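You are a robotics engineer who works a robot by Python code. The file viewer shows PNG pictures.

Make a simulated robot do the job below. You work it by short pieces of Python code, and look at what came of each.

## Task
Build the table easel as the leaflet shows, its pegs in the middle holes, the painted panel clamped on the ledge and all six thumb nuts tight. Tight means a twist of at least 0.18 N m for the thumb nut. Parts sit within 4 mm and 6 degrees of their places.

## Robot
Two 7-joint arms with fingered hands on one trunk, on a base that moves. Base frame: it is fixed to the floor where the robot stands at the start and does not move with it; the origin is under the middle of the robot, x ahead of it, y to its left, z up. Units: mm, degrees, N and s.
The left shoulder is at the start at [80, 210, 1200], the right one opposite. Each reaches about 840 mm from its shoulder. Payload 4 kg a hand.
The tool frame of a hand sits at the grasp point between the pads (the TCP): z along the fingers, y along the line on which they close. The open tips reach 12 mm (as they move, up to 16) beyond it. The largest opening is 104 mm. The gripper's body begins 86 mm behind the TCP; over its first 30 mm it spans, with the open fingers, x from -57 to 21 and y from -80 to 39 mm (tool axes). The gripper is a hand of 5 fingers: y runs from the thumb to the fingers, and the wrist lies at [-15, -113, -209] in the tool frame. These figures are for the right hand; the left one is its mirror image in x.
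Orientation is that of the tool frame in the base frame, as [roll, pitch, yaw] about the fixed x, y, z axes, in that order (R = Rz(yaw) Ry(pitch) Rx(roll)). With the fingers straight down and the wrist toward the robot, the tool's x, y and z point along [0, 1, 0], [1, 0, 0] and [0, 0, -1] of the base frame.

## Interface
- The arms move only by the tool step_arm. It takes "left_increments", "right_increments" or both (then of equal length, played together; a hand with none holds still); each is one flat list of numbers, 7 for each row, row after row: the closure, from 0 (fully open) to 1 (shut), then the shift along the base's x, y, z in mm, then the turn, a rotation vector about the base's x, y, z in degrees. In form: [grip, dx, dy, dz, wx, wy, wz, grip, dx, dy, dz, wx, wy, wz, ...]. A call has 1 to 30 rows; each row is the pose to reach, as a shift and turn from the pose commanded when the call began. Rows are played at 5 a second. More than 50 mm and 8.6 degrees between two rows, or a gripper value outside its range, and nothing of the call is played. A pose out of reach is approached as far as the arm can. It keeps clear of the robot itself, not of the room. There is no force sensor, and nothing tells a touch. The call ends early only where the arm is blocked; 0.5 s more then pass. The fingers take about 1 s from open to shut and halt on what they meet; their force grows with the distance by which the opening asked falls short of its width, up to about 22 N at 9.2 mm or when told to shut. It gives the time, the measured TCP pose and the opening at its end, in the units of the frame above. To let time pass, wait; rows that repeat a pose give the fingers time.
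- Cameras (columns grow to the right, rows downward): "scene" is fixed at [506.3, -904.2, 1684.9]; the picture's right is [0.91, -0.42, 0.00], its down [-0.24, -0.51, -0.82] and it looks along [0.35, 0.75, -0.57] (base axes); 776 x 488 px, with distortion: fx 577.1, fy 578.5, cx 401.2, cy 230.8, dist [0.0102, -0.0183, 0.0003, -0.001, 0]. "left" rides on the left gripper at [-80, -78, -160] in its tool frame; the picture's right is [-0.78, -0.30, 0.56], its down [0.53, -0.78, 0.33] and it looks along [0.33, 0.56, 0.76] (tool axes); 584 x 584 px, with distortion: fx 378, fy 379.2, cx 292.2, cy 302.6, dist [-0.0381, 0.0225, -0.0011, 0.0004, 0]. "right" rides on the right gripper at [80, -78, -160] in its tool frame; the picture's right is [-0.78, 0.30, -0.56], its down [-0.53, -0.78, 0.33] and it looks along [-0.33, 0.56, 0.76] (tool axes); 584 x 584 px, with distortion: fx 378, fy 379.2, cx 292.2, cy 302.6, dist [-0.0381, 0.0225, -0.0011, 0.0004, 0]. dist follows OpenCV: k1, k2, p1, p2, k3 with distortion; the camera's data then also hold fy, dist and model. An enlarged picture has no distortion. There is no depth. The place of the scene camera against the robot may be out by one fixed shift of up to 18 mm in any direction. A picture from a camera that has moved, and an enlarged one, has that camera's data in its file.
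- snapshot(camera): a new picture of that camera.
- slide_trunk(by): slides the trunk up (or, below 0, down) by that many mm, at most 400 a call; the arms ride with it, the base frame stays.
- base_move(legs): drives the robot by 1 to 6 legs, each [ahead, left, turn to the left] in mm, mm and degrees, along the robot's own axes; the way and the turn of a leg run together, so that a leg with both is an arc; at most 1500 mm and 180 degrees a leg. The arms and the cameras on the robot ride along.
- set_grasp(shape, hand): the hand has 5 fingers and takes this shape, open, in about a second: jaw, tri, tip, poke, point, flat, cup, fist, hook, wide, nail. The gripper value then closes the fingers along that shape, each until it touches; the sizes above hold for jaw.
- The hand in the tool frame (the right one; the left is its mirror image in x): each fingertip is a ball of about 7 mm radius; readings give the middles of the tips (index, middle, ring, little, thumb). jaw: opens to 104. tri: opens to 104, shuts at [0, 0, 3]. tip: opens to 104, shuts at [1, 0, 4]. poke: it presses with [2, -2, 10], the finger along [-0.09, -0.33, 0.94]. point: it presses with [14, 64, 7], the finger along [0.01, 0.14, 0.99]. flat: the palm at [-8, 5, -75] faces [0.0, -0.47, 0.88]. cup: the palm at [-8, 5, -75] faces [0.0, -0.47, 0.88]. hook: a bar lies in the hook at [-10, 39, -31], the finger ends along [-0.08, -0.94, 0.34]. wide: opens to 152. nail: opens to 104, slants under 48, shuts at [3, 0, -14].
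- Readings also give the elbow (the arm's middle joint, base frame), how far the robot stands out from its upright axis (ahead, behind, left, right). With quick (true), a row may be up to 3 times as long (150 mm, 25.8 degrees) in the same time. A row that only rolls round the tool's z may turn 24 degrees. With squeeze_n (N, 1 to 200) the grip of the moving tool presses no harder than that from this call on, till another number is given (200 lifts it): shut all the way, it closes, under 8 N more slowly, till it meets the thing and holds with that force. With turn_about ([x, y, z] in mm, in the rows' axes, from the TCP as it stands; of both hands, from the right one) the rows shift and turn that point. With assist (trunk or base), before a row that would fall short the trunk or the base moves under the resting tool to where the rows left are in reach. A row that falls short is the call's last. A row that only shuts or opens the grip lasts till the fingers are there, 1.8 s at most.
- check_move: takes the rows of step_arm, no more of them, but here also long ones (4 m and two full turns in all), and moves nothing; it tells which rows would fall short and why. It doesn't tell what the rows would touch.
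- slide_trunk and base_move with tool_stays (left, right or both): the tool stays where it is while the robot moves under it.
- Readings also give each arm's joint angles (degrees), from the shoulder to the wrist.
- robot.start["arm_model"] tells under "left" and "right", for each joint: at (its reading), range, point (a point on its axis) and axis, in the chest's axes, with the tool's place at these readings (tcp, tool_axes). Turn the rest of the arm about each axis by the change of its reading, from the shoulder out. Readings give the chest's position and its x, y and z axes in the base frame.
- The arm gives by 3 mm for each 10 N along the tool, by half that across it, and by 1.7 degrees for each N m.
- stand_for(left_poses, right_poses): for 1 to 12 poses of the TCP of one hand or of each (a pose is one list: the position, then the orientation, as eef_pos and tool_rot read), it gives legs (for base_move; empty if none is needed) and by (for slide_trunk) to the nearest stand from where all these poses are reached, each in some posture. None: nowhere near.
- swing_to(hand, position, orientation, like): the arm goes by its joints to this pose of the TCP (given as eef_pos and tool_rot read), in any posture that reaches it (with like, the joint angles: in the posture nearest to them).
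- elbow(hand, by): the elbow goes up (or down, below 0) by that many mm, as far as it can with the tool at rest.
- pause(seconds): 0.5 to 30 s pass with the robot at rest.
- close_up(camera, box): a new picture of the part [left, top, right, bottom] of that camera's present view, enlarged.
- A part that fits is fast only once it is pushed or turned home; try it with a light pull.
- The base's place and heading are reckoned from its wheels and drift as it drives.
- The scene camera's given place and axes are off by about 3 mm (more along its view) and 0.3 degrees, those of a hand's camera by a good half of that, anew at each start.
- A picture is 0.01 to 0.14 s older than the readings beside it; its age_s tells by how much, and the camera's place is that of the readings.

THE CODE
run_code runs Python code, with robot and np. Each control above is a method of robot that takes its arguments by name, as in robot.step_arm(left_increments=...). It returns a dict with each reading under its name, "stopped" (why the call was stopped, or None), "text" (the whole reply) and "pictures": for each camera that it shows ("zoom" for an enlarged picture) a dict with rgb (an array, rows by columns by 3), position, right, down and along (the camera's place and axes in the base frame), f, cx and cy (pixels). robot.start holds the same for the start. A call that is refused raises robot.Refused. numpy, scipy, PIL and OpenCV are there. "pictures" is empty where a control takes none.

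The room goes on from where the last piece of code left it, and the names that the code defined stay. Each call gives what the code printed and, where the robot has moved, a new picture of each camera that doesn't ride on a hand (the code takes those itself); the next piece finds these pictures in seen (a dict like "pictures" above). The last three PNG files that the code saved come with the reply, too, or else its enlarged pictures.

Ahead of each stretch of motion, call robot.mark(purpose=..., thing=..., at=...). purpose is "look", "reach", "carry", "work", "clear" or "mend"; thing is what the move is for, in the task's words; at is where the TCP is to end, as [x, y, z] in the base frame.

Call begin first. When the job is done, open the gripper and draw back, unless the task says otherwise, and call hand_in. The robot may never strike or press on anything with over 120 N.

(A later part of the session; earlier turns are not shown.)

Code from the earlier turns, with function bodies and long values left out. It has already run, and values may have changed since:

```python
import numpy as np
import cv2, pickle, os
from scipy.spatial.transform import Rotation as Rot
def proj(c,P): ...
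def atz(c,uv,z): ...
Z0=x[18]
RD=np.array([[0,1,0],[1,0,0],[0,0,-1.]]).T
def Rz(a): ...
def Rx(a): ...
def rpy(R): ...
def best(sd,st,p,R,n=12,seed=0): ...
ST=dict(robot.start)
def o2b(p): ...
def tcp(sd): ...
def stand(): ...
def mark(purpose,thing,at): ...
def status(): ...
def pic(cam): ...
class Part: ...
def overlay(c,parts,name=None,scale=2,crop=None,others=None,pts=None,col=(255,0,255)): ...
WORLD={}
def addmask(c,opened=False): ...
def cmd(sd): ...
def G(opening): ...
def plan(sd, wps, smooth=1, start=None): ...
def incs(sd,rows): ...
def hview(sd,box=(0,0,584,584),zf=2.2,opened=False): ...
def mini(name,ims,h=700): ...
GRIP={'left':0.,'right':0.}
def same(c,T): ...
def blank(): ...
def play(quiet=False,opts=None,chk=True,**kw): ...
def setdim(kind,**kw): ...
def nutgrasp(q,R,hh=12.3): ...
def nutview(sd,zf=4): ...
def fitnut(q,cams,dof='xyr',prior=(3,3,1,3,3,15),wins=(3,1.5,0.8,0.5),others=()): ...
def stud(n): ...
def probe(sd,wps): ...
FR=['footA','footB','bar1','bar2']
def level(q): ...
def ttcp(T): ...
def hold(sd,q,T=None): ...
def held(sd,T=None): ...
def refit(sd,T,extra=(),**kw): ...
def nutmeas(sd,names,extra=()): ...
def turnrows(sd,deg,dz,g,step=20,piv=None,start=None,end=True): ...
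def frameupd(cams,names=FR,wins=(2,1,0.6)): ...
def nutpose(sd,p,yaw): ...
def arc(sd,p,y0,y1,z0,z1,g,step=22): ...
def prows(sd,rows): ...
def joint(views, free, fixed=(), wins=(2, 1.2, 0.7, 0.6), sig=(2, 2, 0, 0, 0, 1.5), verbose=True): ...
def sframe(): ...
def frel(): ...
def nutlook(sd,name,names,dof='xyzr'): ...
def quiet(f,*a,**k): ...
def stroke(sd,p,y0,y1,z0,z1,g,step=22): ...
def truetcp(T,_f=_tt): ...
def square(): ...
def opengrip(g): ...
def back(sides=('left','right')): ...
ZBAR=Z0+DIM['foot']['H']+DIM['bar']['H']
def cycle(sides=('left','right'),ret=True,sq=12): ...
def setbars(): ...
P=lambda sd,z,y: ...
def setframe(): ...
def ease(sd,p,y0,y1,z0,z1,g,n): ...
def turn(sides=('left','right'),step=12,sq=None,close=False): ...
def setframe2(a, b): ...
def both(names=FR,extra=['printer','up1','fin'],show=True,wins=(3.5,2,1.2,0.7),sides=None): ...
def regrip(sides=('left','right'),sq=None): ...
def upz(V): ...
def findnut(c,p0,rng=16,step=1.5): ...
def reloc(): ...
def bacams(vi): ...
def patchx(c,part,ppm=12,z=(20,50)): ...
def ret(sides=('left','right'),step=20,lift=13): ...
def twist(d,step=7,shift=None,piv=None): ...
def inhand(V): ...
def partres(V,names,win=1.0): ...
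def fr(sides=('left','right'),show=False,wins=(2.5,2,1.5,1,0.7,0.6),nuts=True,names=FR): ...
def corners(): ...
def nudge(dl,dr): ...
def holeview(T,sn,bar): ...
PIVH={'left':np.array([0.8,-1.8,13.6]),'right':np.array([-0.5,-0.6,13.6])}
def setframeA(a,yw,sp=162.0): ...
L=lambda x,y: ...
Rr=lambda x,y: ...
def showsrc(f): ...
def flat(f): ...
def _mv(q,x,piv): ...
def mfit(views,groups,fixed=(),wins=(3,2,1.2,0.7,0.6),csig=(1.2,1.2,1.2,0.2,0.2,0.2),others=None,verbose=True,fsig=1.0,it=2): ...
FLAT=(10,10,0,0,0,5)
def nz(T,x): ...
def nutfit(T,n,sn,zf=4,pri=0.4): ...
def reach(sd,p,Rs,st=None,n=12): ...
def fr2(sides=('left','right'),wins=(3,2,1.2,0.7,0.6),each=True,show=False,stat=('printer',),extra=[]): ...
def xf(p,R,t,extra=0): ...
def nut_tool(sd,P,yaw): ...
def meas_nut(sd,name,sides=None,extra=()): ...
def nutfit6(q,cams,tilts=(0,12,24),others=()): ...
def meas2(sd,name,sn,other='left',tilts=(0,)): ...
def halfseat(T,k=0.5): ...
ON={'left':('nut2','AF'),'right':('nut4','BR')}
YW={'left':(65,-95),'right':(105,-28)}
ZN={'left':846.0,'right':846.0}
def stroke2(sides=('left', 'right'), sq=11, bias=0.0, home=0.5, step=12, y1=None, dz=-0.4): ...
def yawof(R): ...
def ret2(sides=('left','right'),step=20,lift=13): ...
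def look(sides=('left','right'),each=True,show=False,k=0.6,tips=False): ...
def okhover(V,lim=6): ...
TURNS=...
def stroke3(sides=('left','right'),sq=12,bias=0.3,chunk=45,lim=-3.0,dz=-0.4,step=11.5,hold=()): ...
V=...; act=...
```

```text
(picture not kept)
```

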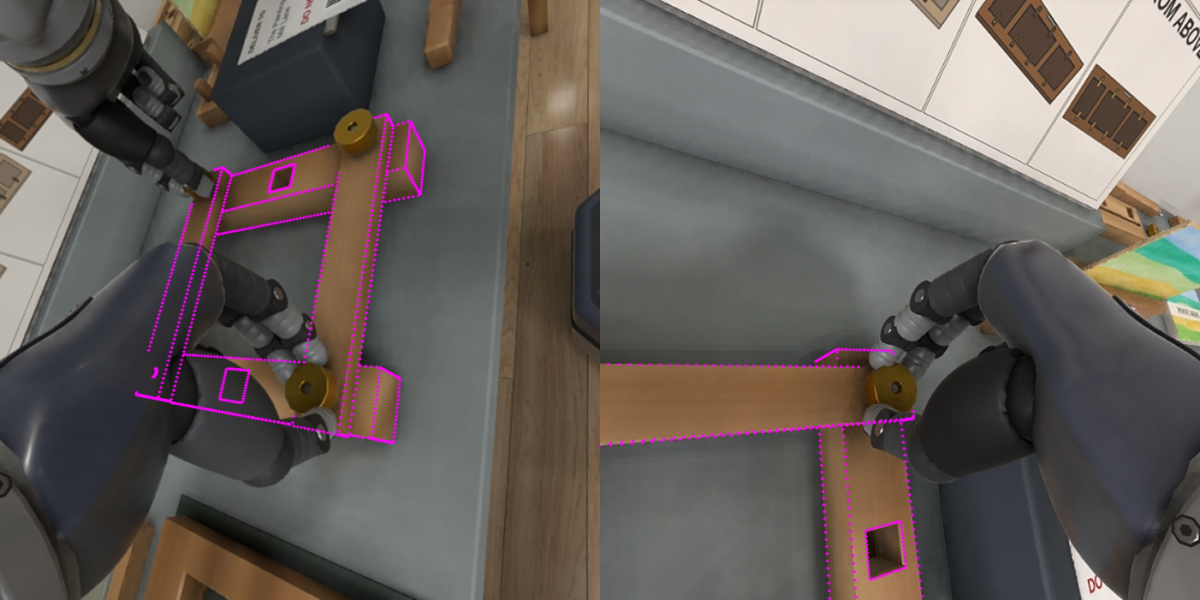

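```python
def stroke3(sides=('left','right'),sq=12,bias=0.3,chunk=45,lim=-3.0,dz=-0.4,step=11.5,hold=(),sh=(1.5,0,0)):
    S={sd:stud(ON[sd][1]) for sd in ON}; dg=(S['right']-S['left']); dg/=np.linalg.norm(dg)
    act=[s for s in sides if s not in hold]
    nch=int(np.ceil(max(YW[sd][0]-YW[sd][1] for sd in act)/chunk)); Y={sd:np.linspace(YW[sd][0],YW[sd][1],nch+1) for sd in sides}; Z={}; TPp={}
    for j in range(nch):
        K={}
        n=int(np.ceil(max(Y[sd][0]-Y[sd][1] for sd in act)/step))
        for sd in sides:
            rows=[]
            if j==0:
                Z[sd]=max(ZN[sd]+dz,ZBAR+0.4); p,R=nutpose(sd,[*S[sd][:2],Z[sd]],YW[sd][0]); g=GRIP[sd]; TPp[sd]=S[sd]+dg*bias*(1 if sd=='left' else -1)+sh
                rows=[(p+[0,0,8],R,g),(p+[0,0,2],R,g),(p,R,g),(p,R,1.0),(*nutpose(sd,[*TPp[sd][:2],Z[sd]],YW[sd][0]),1.0)]
            if sd in act:
                rows+=[(*nutpose(sd,[*TPp[sd][:2],Z[sd]],Y[sd][j]+(Y[sd][j+1]-Y[sd][j])*(i+1)/n),1.0) for i in range(n)]; TURNS[sd]+=Y[sd][j]-Y[sd][j+1]
            if rows: K[sd]=rows
        play(quiet=True,opts=dict(squeeze_n=sq),**K)
        for sd in list(act):
            f=np.array(ST[sd+'_fingertips']); print('  ',sd,'yaw %.0f'%Y[sd][j+1],f[[0,1,4]].round(1).tolist())
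            if f[4,0]<lim: act.remove(sd); print('   ->',sd,'seated')
        if not act: break
    return act
ret2(); V=look(each=True,k=0.6)
if okhover(V,9):
    act=stroke3(bias=0.0); print(act,TURNS)
    V=look(each=True,k=0,show=True)
```

```text
frame ([-1.71, -160.15, 0.0], [0.0, 0.0, -0.17]) bars 1.37 1.18 A 1.89
  corners  AR -0.53 (0.5,0.7) BR -0.36 (0.3,0.9) AF -0.71 (0.1,-1.0) BF -0.54 (0.4,-0.3)
  A [818.2 338.7] cam [[1.4, 0.9, -0.3, -0.0, -0.0, 0.0], [-1.1, 1.6, 0.0, -0.1, -0.1, 0.3]]
  left nut2 AF stud [744.  336.3] d [-0.  -0.2] gap 1.02 sc 66 nut-foot 26.3 hand [ 0.3 -4.2 26.3] yaw 45.1 off [ 0.2  1.4 -0.2] open 35.0
  right nut4 BR stud [895.9 180.8] d [0.2 0. ] gap 0.74 sc 73 nut-foot 24.7 hand [ 0.8 -0.3 28.2] yaw 104.9 off [ 0.  -0.2  1.3] open 32.2
   left yaw 12 [[-9.8, 14.6, 3.6], [9.0, 14.1, 3.2], [-0.5, -19.2, 2.9]]
   right yaw 61 [[8.9, 12.9, 4.0], [-8.2, 14.1, 3.4], [-3.3, -18.4, 2.6]]
   -> right seated
   left yaw -22 [[-7.7, 13.5, 3.8], [9.0, 14.1, 3.2], [-0.5, -19.2, 2.9]]
   left yaw -55 [[-7.7, 13.5, 3.8], [9.5, 12.6, 2.7], [-2.7, -18.6, 2.6]]
['left'] {'left': np.float64(1506.9999999999993), 'right': np.float64(1571.3333333333328)}
frame ([-1.8, -160.18, 0.0], [0.0, 0.0, -0.19]) bars 2.08 1.66 A 2.52
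  corners  AR -0.43 (0.5,0.9) BR -0.24 (-0.1,1.0) AF -0.86 (-0.3,-1.0) BF -0.66 (0.3,-0.3)
  A [816.8 338.4] cam [[-0.9, -1.4, 0.1, 0.1, -0.0, 0.1], [0.9, 1.5, -0.6, 0.1, -0.1, 0.1]]
  left nut2 AF stud [742.7 335.1] d [ 0.  -0.1] gap 0.76 sc 58 nut-foot 6.9 hand [-0.6 -2.8 13.2] yaw -55.1 off [-1.  -1.3 -0.3] open 16.9
  right nut4 BR stud [896.2 181.3] d [-0.1 -0.1] gap 1.26 sc 59 nut-foot 26.9 hand [ 1.1 -0.2 14. ] yaw 61.2 off [-0.1 -0.7  1. ] open 13.5
at 409 s; pictures: scene, z.png, a.png
```

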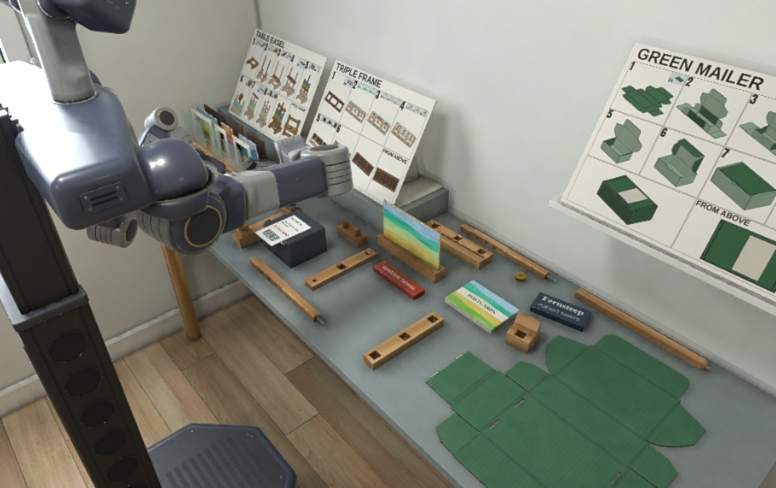

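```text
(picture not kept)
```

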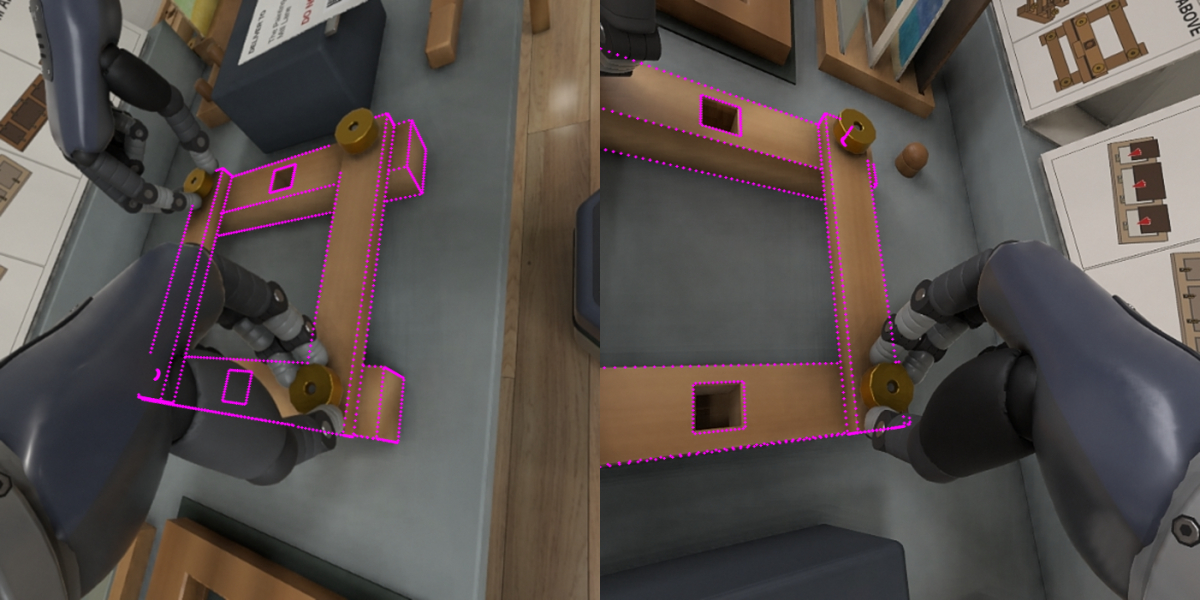

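```python
def tw(d,sq=None,step=7,dz=0):
    K={}; n=max(2,int(np.ceil(max(map(abs,d.values()))/step)))
    for sd,deg in d.items():
        p,R=cmd(sd); p=p+[0,0,dz]; c=p+R@PIVH[sd]
        K[sd]=([(p,R,1.0)] if sq else [])+[(c+Rz(deg*i/n)@(p-c),Rz(deg*i/n)@R,1.0) for i in range(1,n+1)]
    play(quiet=True,opts=dict(squeeze_n=sq) if sq else None,**K)
tw({'left':-20,'right':-20},sq=20,dz=-0.5)
V=look(each=True,k=0,tips=True)
```

```text
frame ([-1.91, -160.17, 0.0], [0.0, 0.0, -0.17]) bars 1.74 1.42 A 2.36
  corners  AR -0.62 (0.5,0.7) BR -0.45 (0.3,0.9) AF -0.94 (-0.4,-1.0) BF -0.77 (0.3,-0.3)
  A [816.9 339. ] cam [[-2.4, -0.5, -0.5, 0.0, -0.1, 0.1], [1.1, 1.4, 0.9, 0.0, 0.0, 0.1]]
  left nut2 AF stud [742.7 336. ] d [0.1 0. ] gap 0.75 sc 52 nut-foot 26.1 hand [-0.  -2.6 13.4] yaw -74.8 off [-1.7 -0.8  0.3] open 14.4
     tips [[-8.3, 13.1, 4.9], [9.4, 10.5, 2.7], [-2.9, -17.6, 3.4]]
  right nut4 BR stud [895.7 181.8] d [-0.5 -0.1] gap 1.25 sc 59 nut-foot 13.3 hand [ 1.2 -0.6 13.3] yaw 41.2 off [-1.  -0.4  0.7] open 12.7
     tips [[9.6, 12.2, 4.5], [-9.3, 13.9, 2.1], [-3.1, -17.5, 2.6]]
at 410 s; pictures: scene, z.png
```

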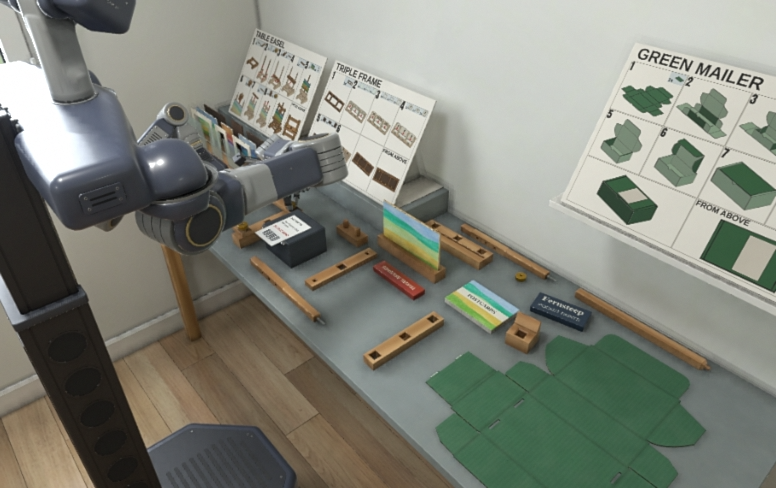

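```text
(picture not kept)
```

```python
tw({'left':-20,'right':-22},sq=200)
V=look(each=True,k=0,tips=True)
```

```text
frame ([-2.28, -159.88, 0.0], [0.0, 0.0, -0.01]) bars 0.97 0.79 A 1.75
  corners  AR -0.78 (0.1,0.8) BR -0.76 (-0.0,1.5) AF -0.96 (-0.2,-0.9) BF -0.94 (0.2,-0.2)
  A [818.  338.1] cam [[-1.0, 0.0, 0.4, -0.2, 0.1, 0.0], [-0.5, 0.5, 1.8, -0.0, 0.1, 0.1]]
  left nut2 AF stud [743.9 335.8] d [0.5 0.6] gap 2.97 sc 20 nut-foot 27.3 hand [-0.1 -4.1 11.5] yaw -94.9 off [-0.4 -2.1  0.7] open 14.4
     tips [[-9.9, 11.7, 4.1], [9.2, 14.3, 3.8], [3.4, -17.0, 2.1]]
  right nut4 BR stud [894.8 180.5] d [0. 0.] gap 1.22 sc 0 nut-foot 28.3 hand [ 1.5 -3.5 10.5] yaw 18.8 off [ 0.7 -1.2 -2.1] open 0.0
     tips [[7.9, 3.8, 3.5], [-8.2, 2.6, 1.2], [-0.1, -2.1, 1.3]]
at 412 s; pictures: scene, z.png
```

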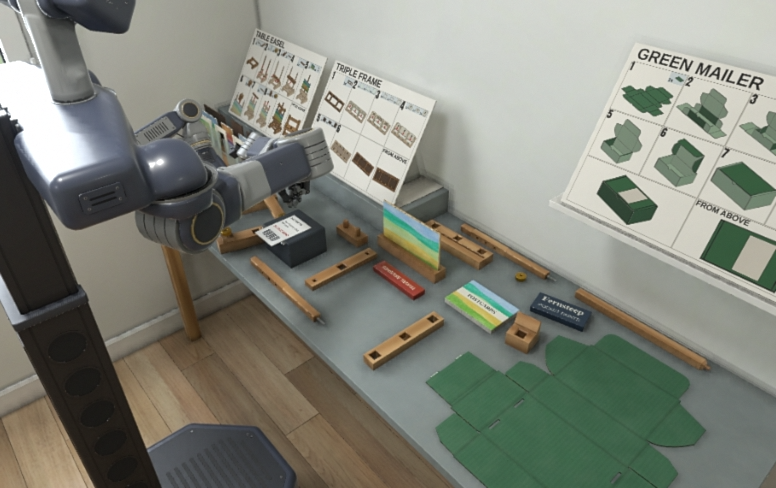

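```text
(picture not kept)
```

```python
cl=pic('left'); cr=pic('right')
mini('a.png',[cl['rgb'],cr['rgb']],876)
status()
```

```text
left [743.8 331.4 854.3] rot [  0.2  -0.2 -94.7] open 14.4 tri q [84, 48, -70, 85, 83, -109, -96] elb [476.0, 398.0, 991.0]
right [899.3 180.6 853.5] rot [-0.4  0.2 18.8] open 0.0 tri q [-21, 83, -110, 57, 57, -56, 78] elb [760.0, -151.0, 1170.0]
stand [ 393.2  -32.1    0.1 1199.7] t 412.1
at 412 s; pictures: a.png
```

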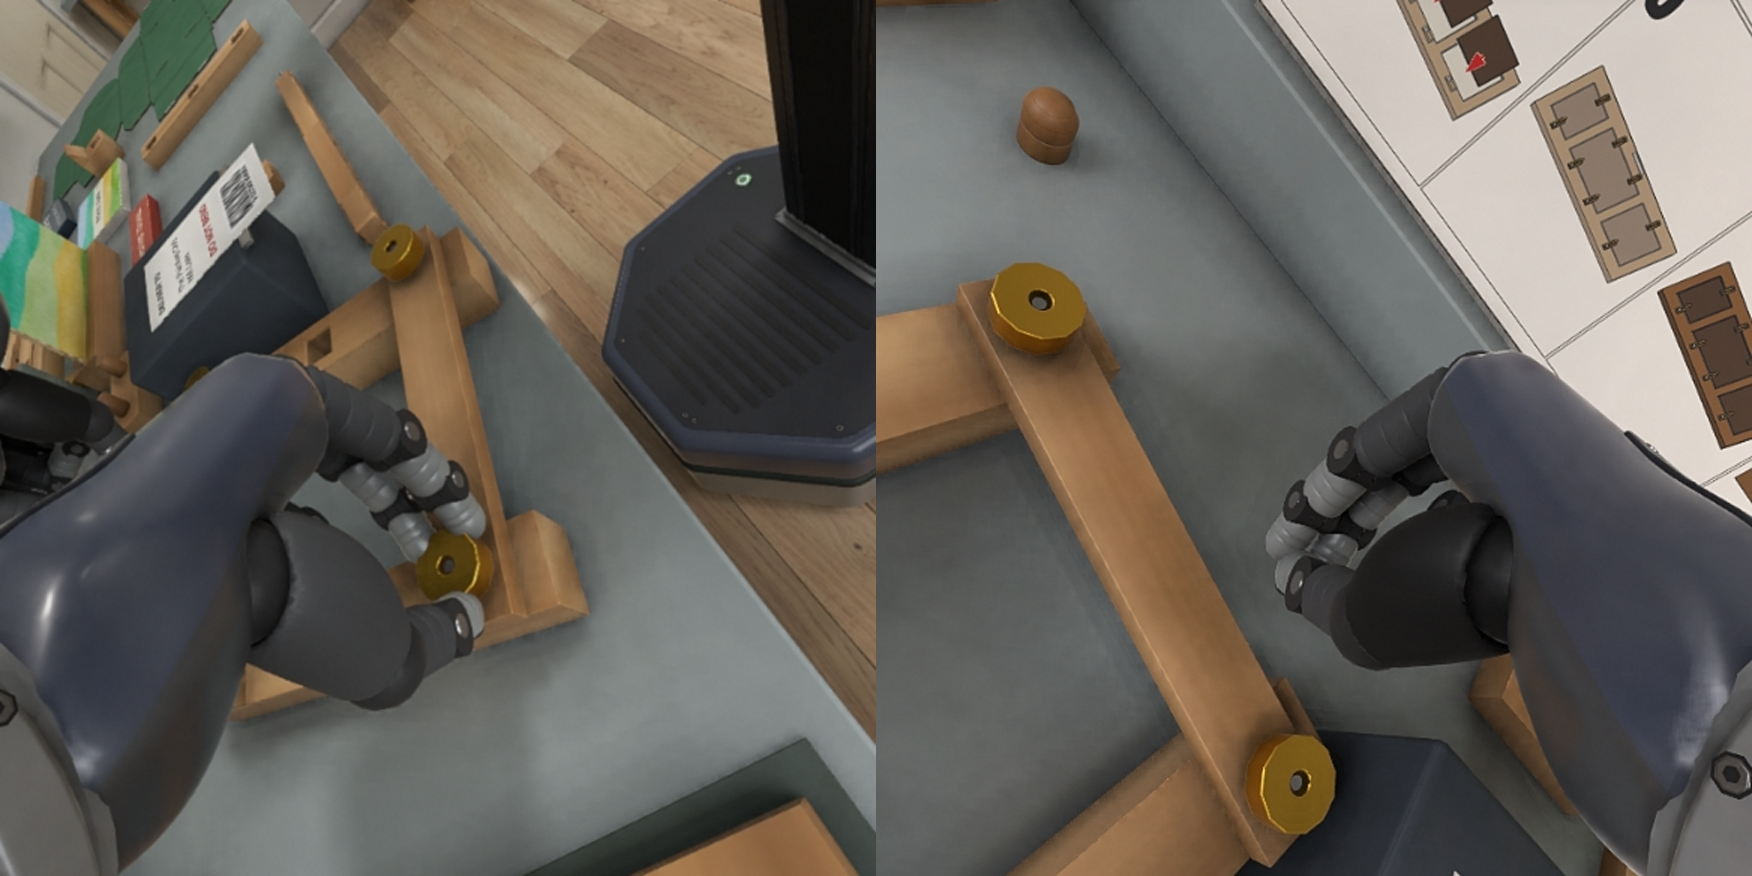

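```python
k=1/1.5
pBR=atz(cr,np.array([(1299-876)*k,782*k]),855.3)[0]; pAR=atz(cr,np.array([(1041-876)*k,300*k]),855.3)[0]; print(pBR,pAR)
d=pAR-pBR; yw=np.degrees(np.arctan2(d[1],d[0]))-90+0.7; print(yw,np.linalg.norm(d))
def placeframe(ar,yw,relB=(-1.85,-160.18,-0.18)):
    A=np.r_[ar[:2],Z0]-Rz(yw)@[74.2,0,0]
    WORLD['footA']=Part('footA','foot',A,yw); WORLD['footB']=Part('footB','foot',A+Rz(yw)@[relB[0],relB[1],0],yw+relB[2]); quiet(setbars)
placeframe(pAR,yw)
V=[hview('left'),hview('right')]; SS=sframe()
V=mfit(V+[SS],[(FR,FLAT)],[],wins=(6,4,3,2,1.2,0.8),csig=(2,2,2,0.25,0.25,0.25))
pr0=WORLD['printer'].copy()
V=mfit(V,[(n,(2,2,0,0,0,1)) for n in FR]+[('printer',(3,3,0,0,0,2))],['up1','pegblock','rail','top'],wins=(2,1.5,1,0.7,0.6),csig=(2,2,2,0.25,0.25,0.25))[:2]
frel(); corners(); print('printer moved',(WORLD['printer'].p-pr0.p).round(2),WORLD['printer'].yaw()-pr0.yaw())
fb=WORLD['footB']; print('foot B corners',fb.w([100.2,-18,0]).round(1),fb.w([-100.2,-18,0]).round(1),fb.w([-100.2,18,0]).round(1),'printer face v',WORLD['printer'].w([0,59.2,0]).round(1))
for T in V: sd=T[0]['cam']; WORLD[ON[sd][0]].p[2]=842; nutfit(T,*ON[sd])
mini('a.png',[overlay(same(pic(sd),T),[WORLD[k] for k in FR+['printer']],scale=1.2) for sd,T in zip(('left','right'),V)],700)
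```

```text
[847.1 141.2 855.3] [887.7 296.5 855.3]
-13.969879845899843 160.51915013410422
  left [-4.38, 0.02, 1.32, -0.03, 0.1, -0.19] {'footB': (233, 0.1), 'bar2': (207, 0.16), 'footA': (189, 0.08), 'bar1': (6, 0.26)}
  right [1.1, 0.84, -0.23, 0.06, 0.18, -0.11] {'footA': (39, 0.12), 'bar1': (234, 0.1), 'footB': (37, 0.05)}
  scene [0.0, 0.0, 0.0, 0.0, 0.0, 0.0] {'footA': (44, 0.14), 'footB': (178, 0.08), 'bar1': (104, 0.47), 'bar2': (85, 0.18)}
   footA [814.85, 316.44, 799.95] [0.0, 0.0, -13.96] d [-0.87, 2.0, 0.0, 0.0, 0.0, 0.01] sd [0.06, 0.09, 0.0, 0.0, 0.0, 0.05]
  left [-3.31, 0.02, 1.26, -0.0, 0.02, -0.06] {'footB': (237, 0.06), 'bar2': (207, 0.13), 'printer': (223, 0.26), 'up1': (316, 0.39), 'pegblock': (18, 0.07), 'rail': (245, 0.15), 'top': (49, 0.1), 'footA': (189, 0.05), 'bar1': (5, 0.31)}
  right [1.65, -0.66, 0.05, -0.22, 0.05, 0.13] {'footA': (45, 0.03), 'bar1': (234, 0.05), 'footB': (39, 0.08), 'printer': (62, 0.08), 'pegblock': (67, 0.03), 'top': (2, 0.42)}
  scene [0.0, 0.0, 0.0, 0.0, 0.0, 0.0] {'footA': (48, 0.1), 'footB': (176, 0.08), 'bar1': (106, 0.17), 'bar2': (95, 0.31), 'printer': (217, 0.25), 'up1': (21, 0.26)}
   footA [815.2, 316.24, 799.95] [0.0, 0.0, -14.1] d [0.35, -0.2, 0.0, 0.0, 0.0, -0.14] sd [0.07, 0.1, 0.0, 0.0, 0.0, 0.04]
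   footB [774.51, 161.41, 799.95] [0.0, 0.0, -14.46] d [0.1, -0.03, 0.0, 0.0, 0.0, -0.32] sd [0.05, 0.07, 0.0, 0.0, 0.0, 0.07]
   bar1 [866.09, 220.16, 829.79] [0.0, 0.0, -14.8] d [-0.81, -0.69, 0.0, 0.0, 0.0, -0.17] sd [0.06, 0.14, 0.0, 0.0, 0.0, 0.04]
   bar2 [723.05, 257.54, 829.79] [0.0, 0.0, -14.91] d [0.69, 0.51, 0.0, 0.0, 0.0, -0.29] sd [0.07, 0.13, 0.0, 0.0, 0.0, 0.04]
   printer [827.81, 58.49, 799.95] [0.0, 0.0, 0.1] d [-0.47, -0.11, 0.0, 0.0, 0.0, -0.37] sd [0.05, 0.09, 0.0, 0.0, 0.0, 0.08]
frame ([-1.74, -160.08, 0.0], [0.0, 0.0, -0.36]) bars -14.8 -14.91 A -14.1
  corners  AR -0.69 (0.6,0.4) BR -0.33 (0.8,0.4) AF -0.81 (-0.5,-0.8) BF -0.45 (0.3,0.0)
printer moved [-0.5 -0.1  0. ] -0.3705167064872997
foot B corners [867. 119. 800.] [673. 169. 800.] [682.  203.9 800. ] printer face v [827.7 117.7 800. ]
  left nut2 AF stud [743.2 334.3] d [-0.3  0.4] gap 1.07 sc 55 nut-foot 14.1 hand [ 0.9 -1.6 12.3] yaw -94.8 off [-2.7 -1.3 -0.5] open 14.4
  right nut4 BR stud [846.4 142.9] d [-0.6  0.5] gap 1.65 sc 76 nut-foot 3.1 hand [-20.  -61.1  12.3] yaw 18.7 off [-0.6  0.5 -0.1] open 0.0
at 412 s; pictures: a.png
```

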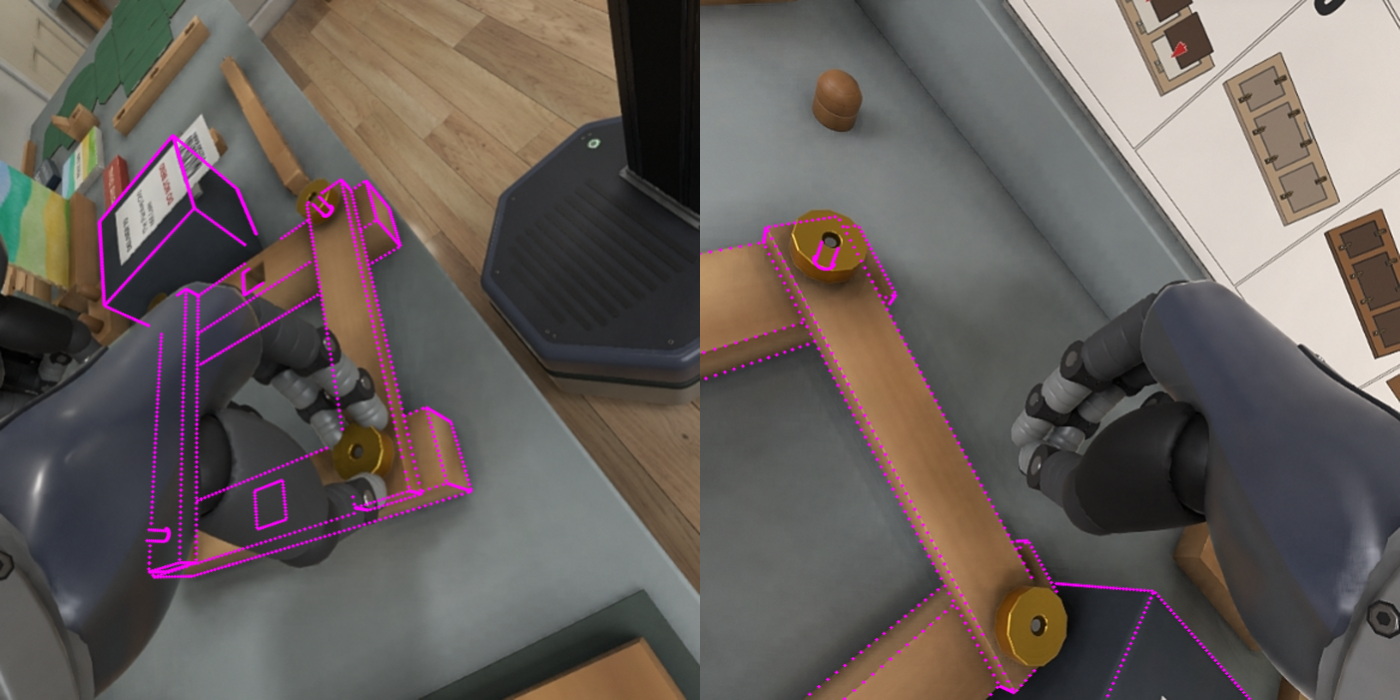

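```python
WORLD['printer']=pr0
for T in V: halfseat(T,0.7)
b1=WORLD['bar1']; Rg=Rz(b1.yaw())@RD; pg=b1.w([0,-28,5.7+4.0])-Rg@[0,-2.5,0]
p0,R0=cmd('right')
rr=plan('right',[(p0+[-3,2,16],R0,G(30),70,40),(pg+[0,0,33],Rg,G(48),120,40),(pg,Rg,G(48),70,40)]); rr+=[rr[-1],(pg,Rg,1.0),(pg,Rg,1.0)]
print(pg,len(rr)); 
mark('mend','base frame',pg)
play(opts=dict(squeeze_n=20),right=rr)
print(np.round(ST['right_fingertips'],1).tolist())
V=fr2(each=False,show=True); nutfit(V[0],'nut2','AF'); status()
```

```text
[861.4 192.5 839.5] 12
right at [862.5, 191.6, 837.8] off [1.1, -0.9, -1.7] [0.3, 0.34, 0.08] open 19.7 q [-37, 80, -109, 44, 59, -77, 107] t 416.4
[[8.6, 17.0, 3.9], [-9.0, 17.3, 2.7], [-25.3, -6.9, -62.2], [-34.3, -7.4, -68.6], [0.1, -19.7, 2.8]]
frame ([-1.74, -160.08, 0.0], [0.0, 0.0, -0.36]) bars -15.15 -15.26 A -14.45
  corners  AR -0.69 (0.6,0.4) BR -0.33 (0.8,0.4) AF -0.81 (-0.5,-0.8) BF -0.45 (0.3,0.0)
  A [816.4 316.5] cam [[-3.1, -0.3, -0.0, -0.0, 0.1, 0.1], [2.4, -2.0, 0.6, -0.0, 0.1, 0.1]]
  left nut2 AF stud [744.5 335. ] d [-0.2  0.1] gap 0.57 sc 52 nut-foot 15.5 hand [ 0.6 -1.7 12.9] yaw -95.1 off [ 0.9 -0.2 -0. ] open 12.6
left [745.6 330.9 856. ] rot [  0.2  -0.2 -95. ] open 12.6 tri q [83, 48, -70, 85, 83, -109, -96] elb [480.0, 398.0, 988.0]
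right [862.5 191.6 837.8] rot [  0.3   0.4 -14.7] open 19.7 tri q [-37, 80, -109, 44, 59, -77, 107] elb [726.0, -78.0, 1153.0]
stand [ 393.2  -32.1    0.1 1197.4] t 416.4
at 416 s; pictures: scene, a.png
```

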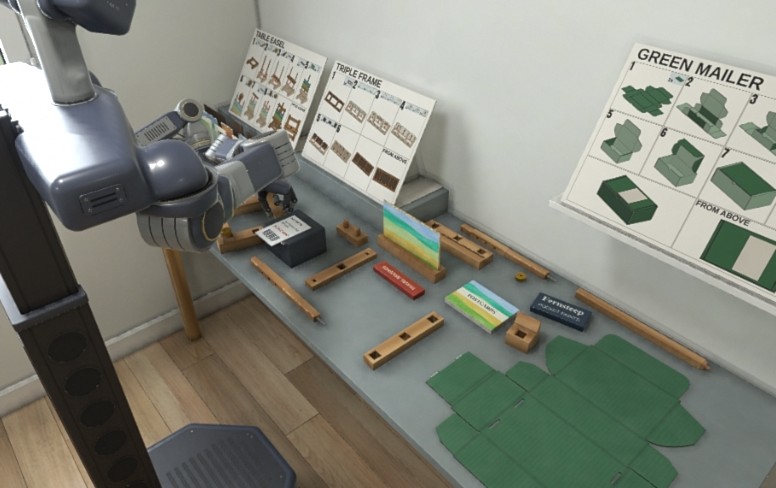

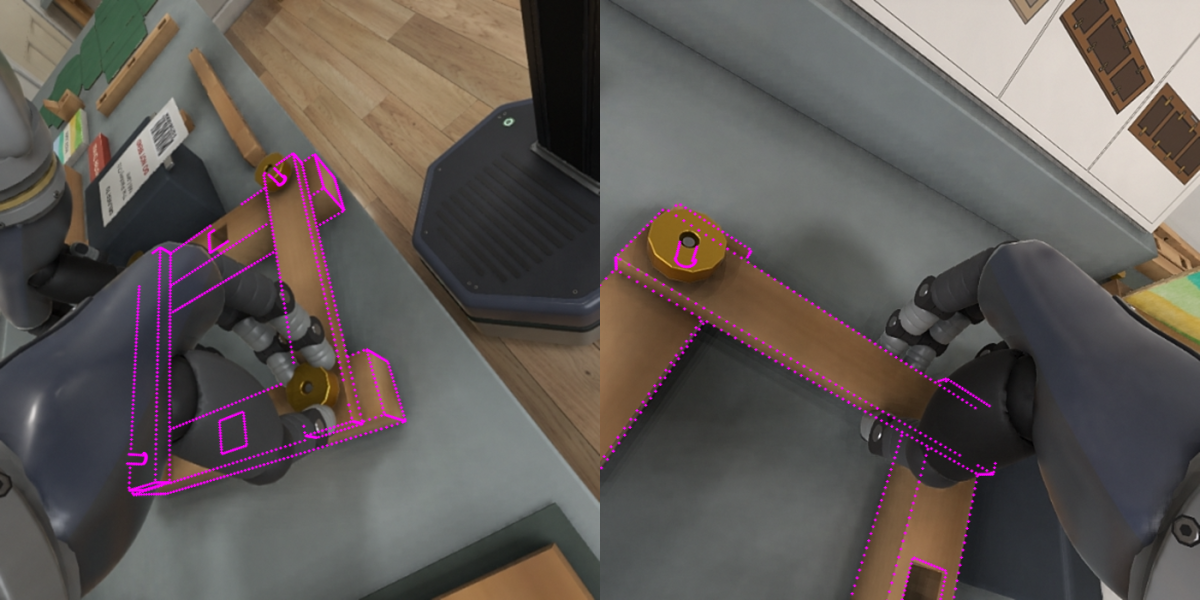

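```python
for T in V: halfseat(T,0.6)
af=stud('AF'); af1=np.array([749.,340,af[2]]); dy=0.3-WORLD['footA'].yaw()
def xf(p,R,t):
    D=Rz(dy*t); c=af+(af1-af)*t; return c+D@(p-af),D@R
n=7; ts=(1-np.cos(np.pi*np.arange(1,n+1)/n))/2
pr,Rr_=cmd('right'); pl,Rl=cmd('left'); c=pl+Rl@PIVH['left']
rr=[(*xf(pr,Rr_,t),1.0) for t in ts]
rl=[(c+(af1-af)*t+Rz(-7*t)@(pl-c)-[0,0,0.8*t],Rz(-7*t)@Rl,1.0) for t in ts]
mark('mend','base frame',rr[-1][0])
play(right=rr,left=rl)
for n_ in FR+['nut1','nut2','nut3','nut4']:
    q=WORLD[n_].copy(); q.p,q.R=xf(q.p,q.R,1); WORLD[n_]=q
V=fr2(each=True,show=True); nutfit(V[0],'nut2','AF'); print(np.round(ST['left_fingertips'],1)[[0,1,4]].tolist()); status()
```

```text
right at [898.6, 230.7, 838.3] off [1.0, -1.5, -0.8] [0.23, 0.11, 0.14] open 19.5 q [-41, 79, -107, 30, 60, -64, 87] t 418.3
left at [749.6, 336.4, 856.1] off [2.1, -2.2, 2.2] [-0.04, 0.09, 0.2] open 13.2 q [83, 59, -82, 81, 94, -102, -102] t 418.3
frame ([-1.5, -160.12, 0.0], [0.0, 0.0, -0.3]) bars -0.28 -0.53 A 0.16
  corners  AR -0.44 (0.4,0.7) BR -0.15 (0.2,0.8) AF -0.69 (-0.1,-1.2) BF -0.39 (0.3,-0.4)
  A [821.8 341. ] cam [[-4.5, 0.7, 1.3, -0.0, 0.1, 0.0], [3.3, 0.2, 0.5, -0.1, -0.1, 0.0]]
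  left nut2 AF stud [747.6 340.8] d [-0.4  0.3] gap 0.80 sc 51 nut-foot 14.6 hand [ 0.7 -3.1 12.2] yaw -101.8 off [-1.6 -0.4  0.3] open 13.2
[[-10.0, 10.4, 3.4], [9.3, 11.9, 3.4], [-2.8, -17.8, 3.5]]
left [749.6 336.4 856.1] rot [  -0.    -0.2 -101.8] open 13.2 tri q [83, 59, -82, 81, 94, -102, -102] elb [483.0, 436.0, 1041.0]
right [898.6 230.7 838.3] rot [0.4 0.3 0.1] open 19.5 tri q [-41, 79, -107, 30, 60, -64, 87] elb [711.0, -60.0, 1146.0]
stand [ 393.2  -32.1    0.1 1199.7] t 418.3
at 418 s; pictures: scene, a.png
```

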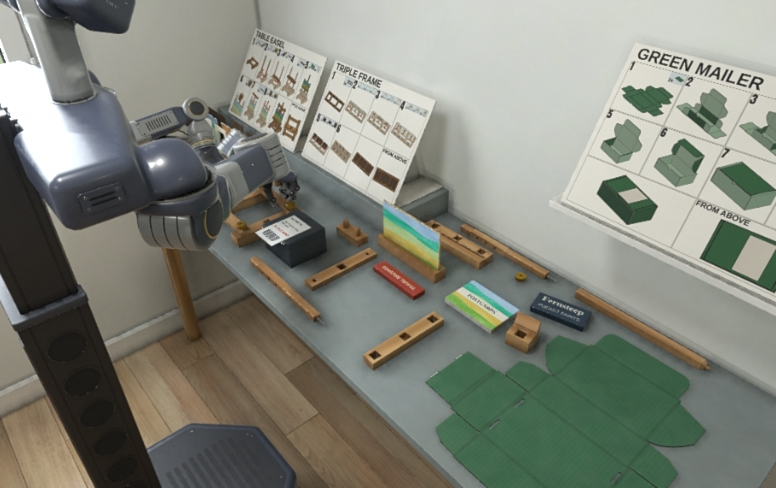

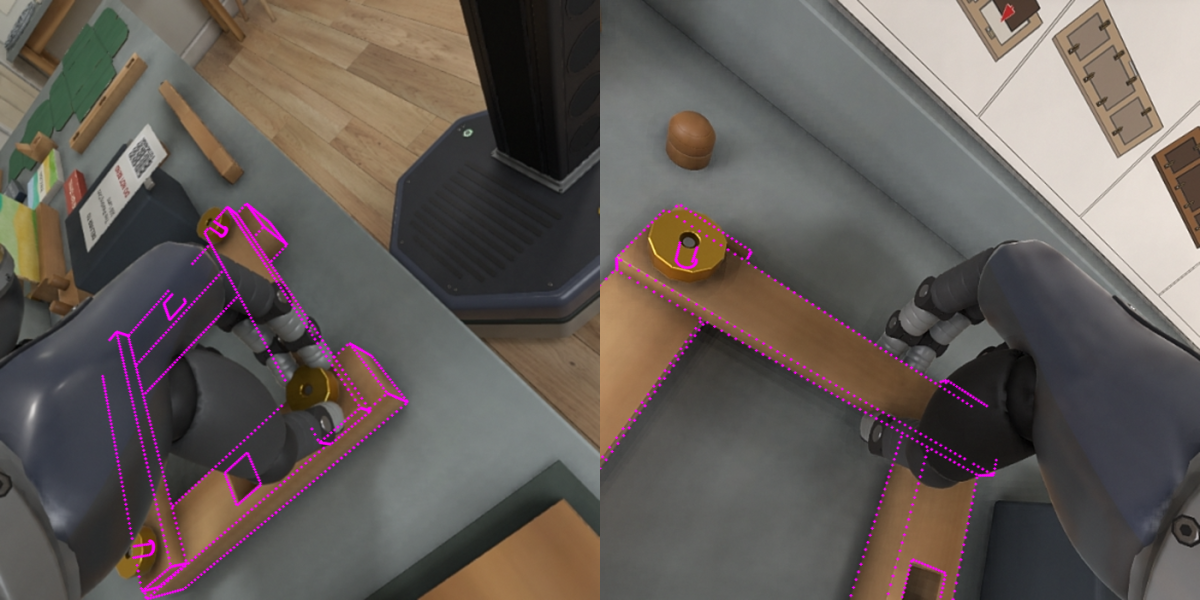

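```python
mark('work','thumb nut',cmd('left')[0])
tw({'left':-12},step=6)
V=fr2(each=False); nutfit(V[0],'nut2','AF'); print(np.round(ST['left_fingertips'],1)[[0,1,4]].tolist())
cA=pic('left'); qA=np.array(ST['left_joint angles']); rA=tcp('left')
def reg(c0,c1):
    """rotation (deg, bench axes) and shift of the camera between two near pictures, from static background"""
    g0=cv2.cvtColor(c0['rgb'],cv2.COLOR_RGB2GRAY); g1=cv2.cvtColor(c1['rgb'],cv2.COLOR_RGB2GRAY)
    m=addmask(dict(c0),True)['mask']; m=cv2.dilate(m.astype(np.uint8),np.ones((31,31),np.uint8))==0
    P0=cv2.goodFeaturesToTrack(g0,500,0.01,7,mask=m.astype(np.uint8)*255); P1,s,_=cv2.calcOpticalFlowPyrLK(g0,g1,P0,None,winSize=(17,17),maxLevel=2)
    P0=P0[s[:,0]>0,0]; P1=P1[s[:,0]>0,0]
    X=atz(c0,P0,830); ok=(X[:,0]>675)&(X[:,0]<1250); Xf=atz(c0,P0,0); X[~ok]=Xf[~ok]
    fr_=(X[:,0]>690)&(X[:,0]<950)&(X[:,1]>135)&(X[:,1]<400)&ok   # the frame itself may move
    keep=~fr_&(np.abs(X).max(1)<6000)&(np.linalg.norm(P1-P0,axis=1)<12); X=X[keep]; P1=P1[keep]
    from scipy.optimize import least_squares
    o=o2b(c0['tp'])
    def f(x):
        D=Rot.from_rotvec(np.radians(x[3:])).as_matrix(); Y=o+(X-o-x[:3])@D
        return np.r_[(proj(c0,Y)-P1).ravel(),x[:3]*0.02]
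    r=least_squares(f,np.zeros(6),loss='cauchy',f_scale=0.15); sd_=np.sqrt(np.diag(np.linalg.inv(r.jac.T@r.jac)))*0.15
    print('reg n',len(X),'shift',r.x[:3].round(2),'rot',r.x[3:].round(3),'sd',sd_.round(3),'res',np.median(np.abs(r.fun)).round(3)); return r.x
p,R=cmd('left'); play(quiet=True,left=[(p,R,G(31))])
cB=pic('left'); x=reg(cA,cB); print('dq',(np.array(ST['left_joint angles'])-qA).round(2),'reading',Rot.from_matrix(tcp('left')[1]@rA[1].T).as_rotvec(degrees=True).round(2))
V=fr2(each=False); nutfit(V[0],'nut2','AF')
```

```text
frame ([-1.5, -160.12, 0.0], [0.0, 0.0, -0.3]) bars -0.67 -0.91 A -0.22
  corners  AR -0.44 (0.4,0.7) BR -0.15 (0.2,0.8) AF -0.69 (-0.2,-1.2) BF -0.39 (0.3,-0.4)
  A [824.9 340.3] cam [[-1.5, -3.4, -5.0, -0.4, -0.4, 0.0], [2.7, -1.0, 0.6, -0.1, -0.1, -0.1]]
  left nut2 AF stud [750.7 340.5] d [ 0.2 -0.2] gap 3.04 sc 9 nut-foot 4.5 hand [ 4.4  1.1 16. ] yaw -113.6 off [0.3 4.2 6.4] open 13.5
[[-9.7, 7.0, 2.6], [7.5, 13.8, 3.9], [-2.3, -16.8, 2.7]]
reg n 256 shift [ 1.  -1.1 -0.8] rot [-0.1  0.  -1. ] sd [0.  0.  0.1 0.  0.  0. ] res 0.337
dq [-0.4  0.   0.  -0.2  0.   0.  -0.4] reading [-0.   0.2 -0.6]
frame ([-1.5, -160.12, 0.0], [0.0, 0.0, -0.3]) bars -0.38 -0.62 A 0.07
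  corners  AR -0.44 (0.4,0.7) BR -0.15 (0.2,0.8) AF -0.69 (-0.2,-1.2) BF -0.39 (0.3,-0.4)
  A [824.  340.8] cam [[-4.3, 0.2, 0.4, -0.1, -0.0, 0.0], [2.7, -0.5, 0.9, -0.1, -0.1, 0.0]]
  left nut2 AF stud [749.8 340.7] d [ 0.  -0.2] gap 0.41 sc 75 nut-foot 13.4 hand [ 2.6 -2.9 11.6] yaw -114.1 off [-0.9 -0.  -0.6] open 31.7
at 421 s; pictures: scene, z.png
```

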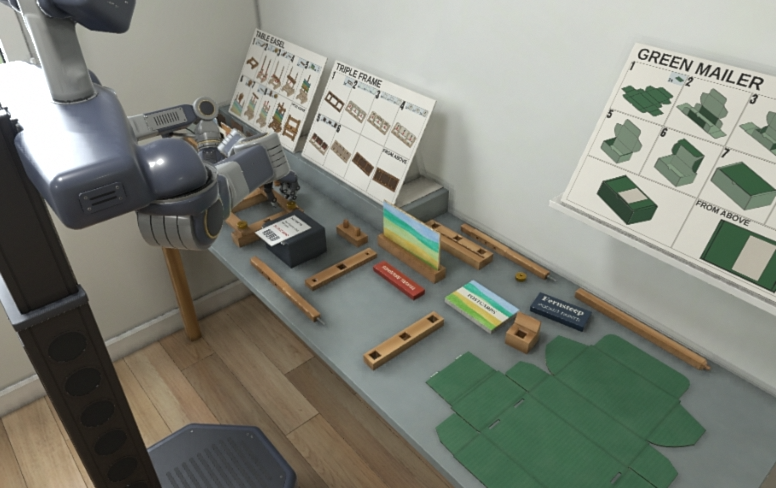

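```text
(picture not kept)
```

```python
np.set_printoptions(precision=2,suppress=True)
for T in V: halfseat(T,0.6)
for n_,sn in(('nut1','BF'),('nut2','AF'),('nut3','AR'),('nut4','BR')): WORLD[n_].p=np.r_[stud(sn)[:2],ZBAR+0.7]
u1=WORLD['up1']; print(u1.p,rpy(u1.R))
Rp=Rz(u1.yaw() if False else 0)@RD; gp=u1.w([0,0,150]); pp=np.array([gp[0]+2.5,gp[1],812.3])
pl,Rl=cmd('left'); pr,Rr_=cmd('right')
rr=[(pr,Rr_,G(44))]; rr+=plan('right',[(pr+[0,0,45],Rr_,G(44),130,40),(np.array([915,120,945.]),Rz(35)@RD,G(44),200,42),(np.array([935,-50,985.]),Rz(88)@RD,G(44),200,42)],start=rr[-1])
rl=[(pl+[0,0,9],Rl,G(31))]; rl+=plan('left',[(pl+[0,0,50],Rz(-105)@RD,G(36),110,40),(np.array([735,300,935.]),Rz(-62)@RD,G(40),120,42),(np.array([722,90,935.]),Rz(-15)@RD,G(40),200,42),(pp+[0,-4,90],Rp,G(40),180,40),(pp+[0,0,36],Rp,G(40),120,40)],start=rl[-1]); rl+=[rl[-1]]
print(len(rr),len(rl))
def pcheck(**kw):
    n=max(len(r) for r in kw.values()); kw={sd:r+[r[-1]]*(n-len(r)) for sd,r in kw.items()}; st=int(np.ceil(n/30))
    t=robot.check_move(**{sd+'_increments':incs(sd,rows[::-1][::st][::-1]) for sd,rows in kw.items()})['text']; print(n,t.split('\nt:')[0][:600]); return 'every row is in reach' in t
pcheck(left=rl,right=rr)
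mB=WORLD['footB'].w([0,0,29.84]); Ri=Rx(-90)@Rp
r2=plan('left',[(pp,Rp,1.0,100,40),(pp+[-4,0,100],Rp,1.0,200,40),(np.array([715,60,1040.]),Rx(-70)@Rp,1.0,200,42),(np.array([790,175,1035.]),Ri,1.0,200,42),(mB+[2.5,3.3,160],Ri,1.0,200,42),(mB+[2.5,3.3,120],Ri,1.0,200,42)],start=rl[-1])
pcheck(left=rl+r2,right=rr)
for nm,p,R in(('pick',pp,Rp),('insB',mB+[0,0,125],Ri),('insA',mB+[0,160,125],Ri)):
    b=best('left',stand(),p,R); print(nm,[(round(x[0]),x[1].round().tolist()) for x in b[:3]])
blank()
```

```text
[717.54  82.81 808.45] [90.   0.  -0.2]
15 23
23 every row is in reach
left fingertips at the last pose, as now bent (base frame): [[727.0, 135.0, 845.0], [723.0, 150.0, 845.0], [691.0, 158.0, 905.0], [686.0, 169.0, 911.0], [681.0, 128.0, 846.0]]
right fingertips at the last pose, as now bent (base frame): [[893.0, 229.0, 981.0], [909.0, 233.0, 981.0], [930.0, 217.0, 1051.0], [943.0, 218.0, 1056.0], [910.0, 195.0, 982.0]]
43 every row is in reach
left fingertips at the last pose, as now bent (base frame): [[756.0, 409.0, 959.0], [756.0, 409.0, 943.0], [712.0, 459.0, 926.0], [708.0, 464.0, 914.0], [711.0, 397.0, 952.0]]
right fingertips at the last pose, as now bent (base frame): [[893.0, 229.0, 981.0], [909.0, 233.0, 981.0], [930.0, 217.0, 1051.0], [943.0, 218.0, 1056.0], [910.0, 195.0, 982.0]]
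pick [(25, [-30.0, 2.0, -30.0, 108.0, -30.0, -90.0, 55.0]), (20, [17.0, 15.0, -87.0, 108.0, -20.0, -95.0, 67.0]), (15, [-47.0, 2.0, -13.0, 108.0, 149.0, 90.0, -126.0])]
insB [(27, [-80.0, -20.0, 104.0, 86.0, 109.0, -78.0, 1.0]), (23, [-84.0, -16.0, 112.0, 86.0, 105.0, -82.0, 2.0]), (23, [61.0, 8.0, -22.0, 86.0, 93.0, -92.0, 4.0])]
insA [(16, [76.0, 36.0, -37.0, 55.0, 110.0, -99.0, -5.0]), (13, [-94.0, -43.0, 116.0, 55.0, 128.0, -91.0, -10.0]), (11, [-96.0, -41.0, 122.0, 55.0, 124.0, -93.0, -8.0])]
at 421 s; pictures: scene, z.png
```

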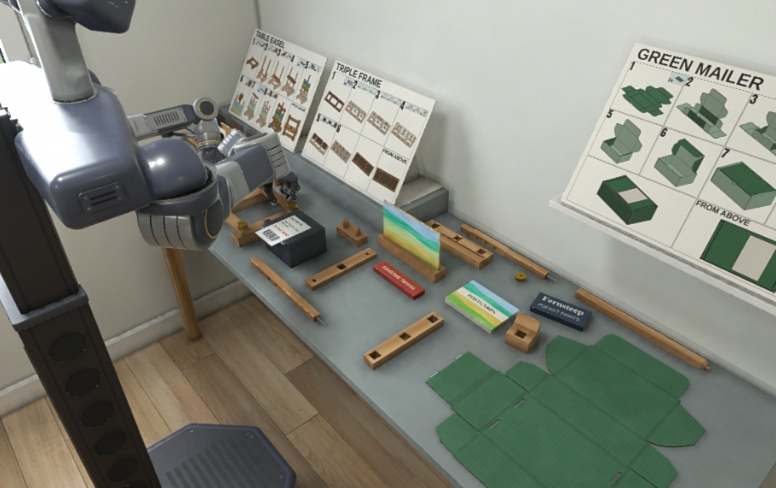

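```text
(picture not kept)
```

```python
mark('reach','upright',pp)
play(left=rl,right=rr)
T=hview('left',opened=True); Tr=hview('right',opened=True); SS=sframe()
V=mfit([T,Tr,SS],[('up1',(2,2,0,0,0,1)),(FR,FLAT)],['printer','top','pegblock'],wins=(4,3,2,1.2,0.7,0.6),csig=(2,2,2,0.25,0.25,0.25))
mini('a.png',[overlay(same(pic(sd),T),[WORLD[k] for k in FR+['printer','up1','top']],scale=1.3) for sd,T in zip(('left','right'),V)],760); status()
```

```text
left at [721.7, -70.5, 849.9] off [2.2, -3.3, 1.6] [0.0, 0.1, -0.22] open 40.1 q [8, 38, -93, 112, 2, -106, 86] t 425.9
right at [936.5, -49.6, 982.7] off [1.5, 0.4, -2.3] [0.2, -0.11, 0.08] open 43.9 q [25, 86, -85, 68, 112, -68, -50] t 425.9
  left [-1.41, -1.8, 0.3, 0.06, 0.05, -0.0] {'printer': (42, 0.11), 'top': (425, 0.05), 'pegblock': (297, 0.05), 'up1': (134, 0.13)}
  right [0.73, 0.11, -0.54, -0.03, -0.04, 0.02] {'up1': (3, 0.74), 'footA': (222, 0.09), 'footB': (317, 0.05), 'bar1': (234, 0.19), 'bar2': (147, 0.16), 'printer': (268, 0.09), 'top': (218, 0.19), 'pegblock': (420, 0.03)}
  scene [0.0, 0.0, 0.0, 0.0, 0.0, 0.0] {'footB': (16, 0.28), 'bar2': (2, 0.19), 'printer': (50, 0.21), 'up1': (9, 0.34)}
   up1 [717.54, 82.62, 808.45] [90.0, 0.0, -0.3] d [-0.0, -0.19, 0.0, 0.0, 0.0, -0.1] sd [0.14, 0.18, 0.0, 0.0, 0.0, 0.04]
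   footA [823.31, 340.82, 799.95] [0.0, 0.0, -0.0] d [-0.78, 0.03, 0.0, 0.0, 0.0, -0.07] sd [0.11, 0.08, 0.0, 0.0, 0.0, 0.03]
left [721.74 -70.53 849.9 ] rot [ 0.    0.1  -0.22] open 40.1 tri q [8, 38, -93, 112, 2, -106, 86] elb [654.0, 227.0, 969.0]
right [936.5  -49.59 982.7 ] rot [ 0.07 -0.24 88.08] open 43.9 tri q [25, 86, -85, 68, 112, -68, -50] elb [740.0, -381.0, 1176.0]
stand [ 393.22  -32.05    0.08 1199.1 ] t 425.9
at 426 s; pictures: scene, a.png
```

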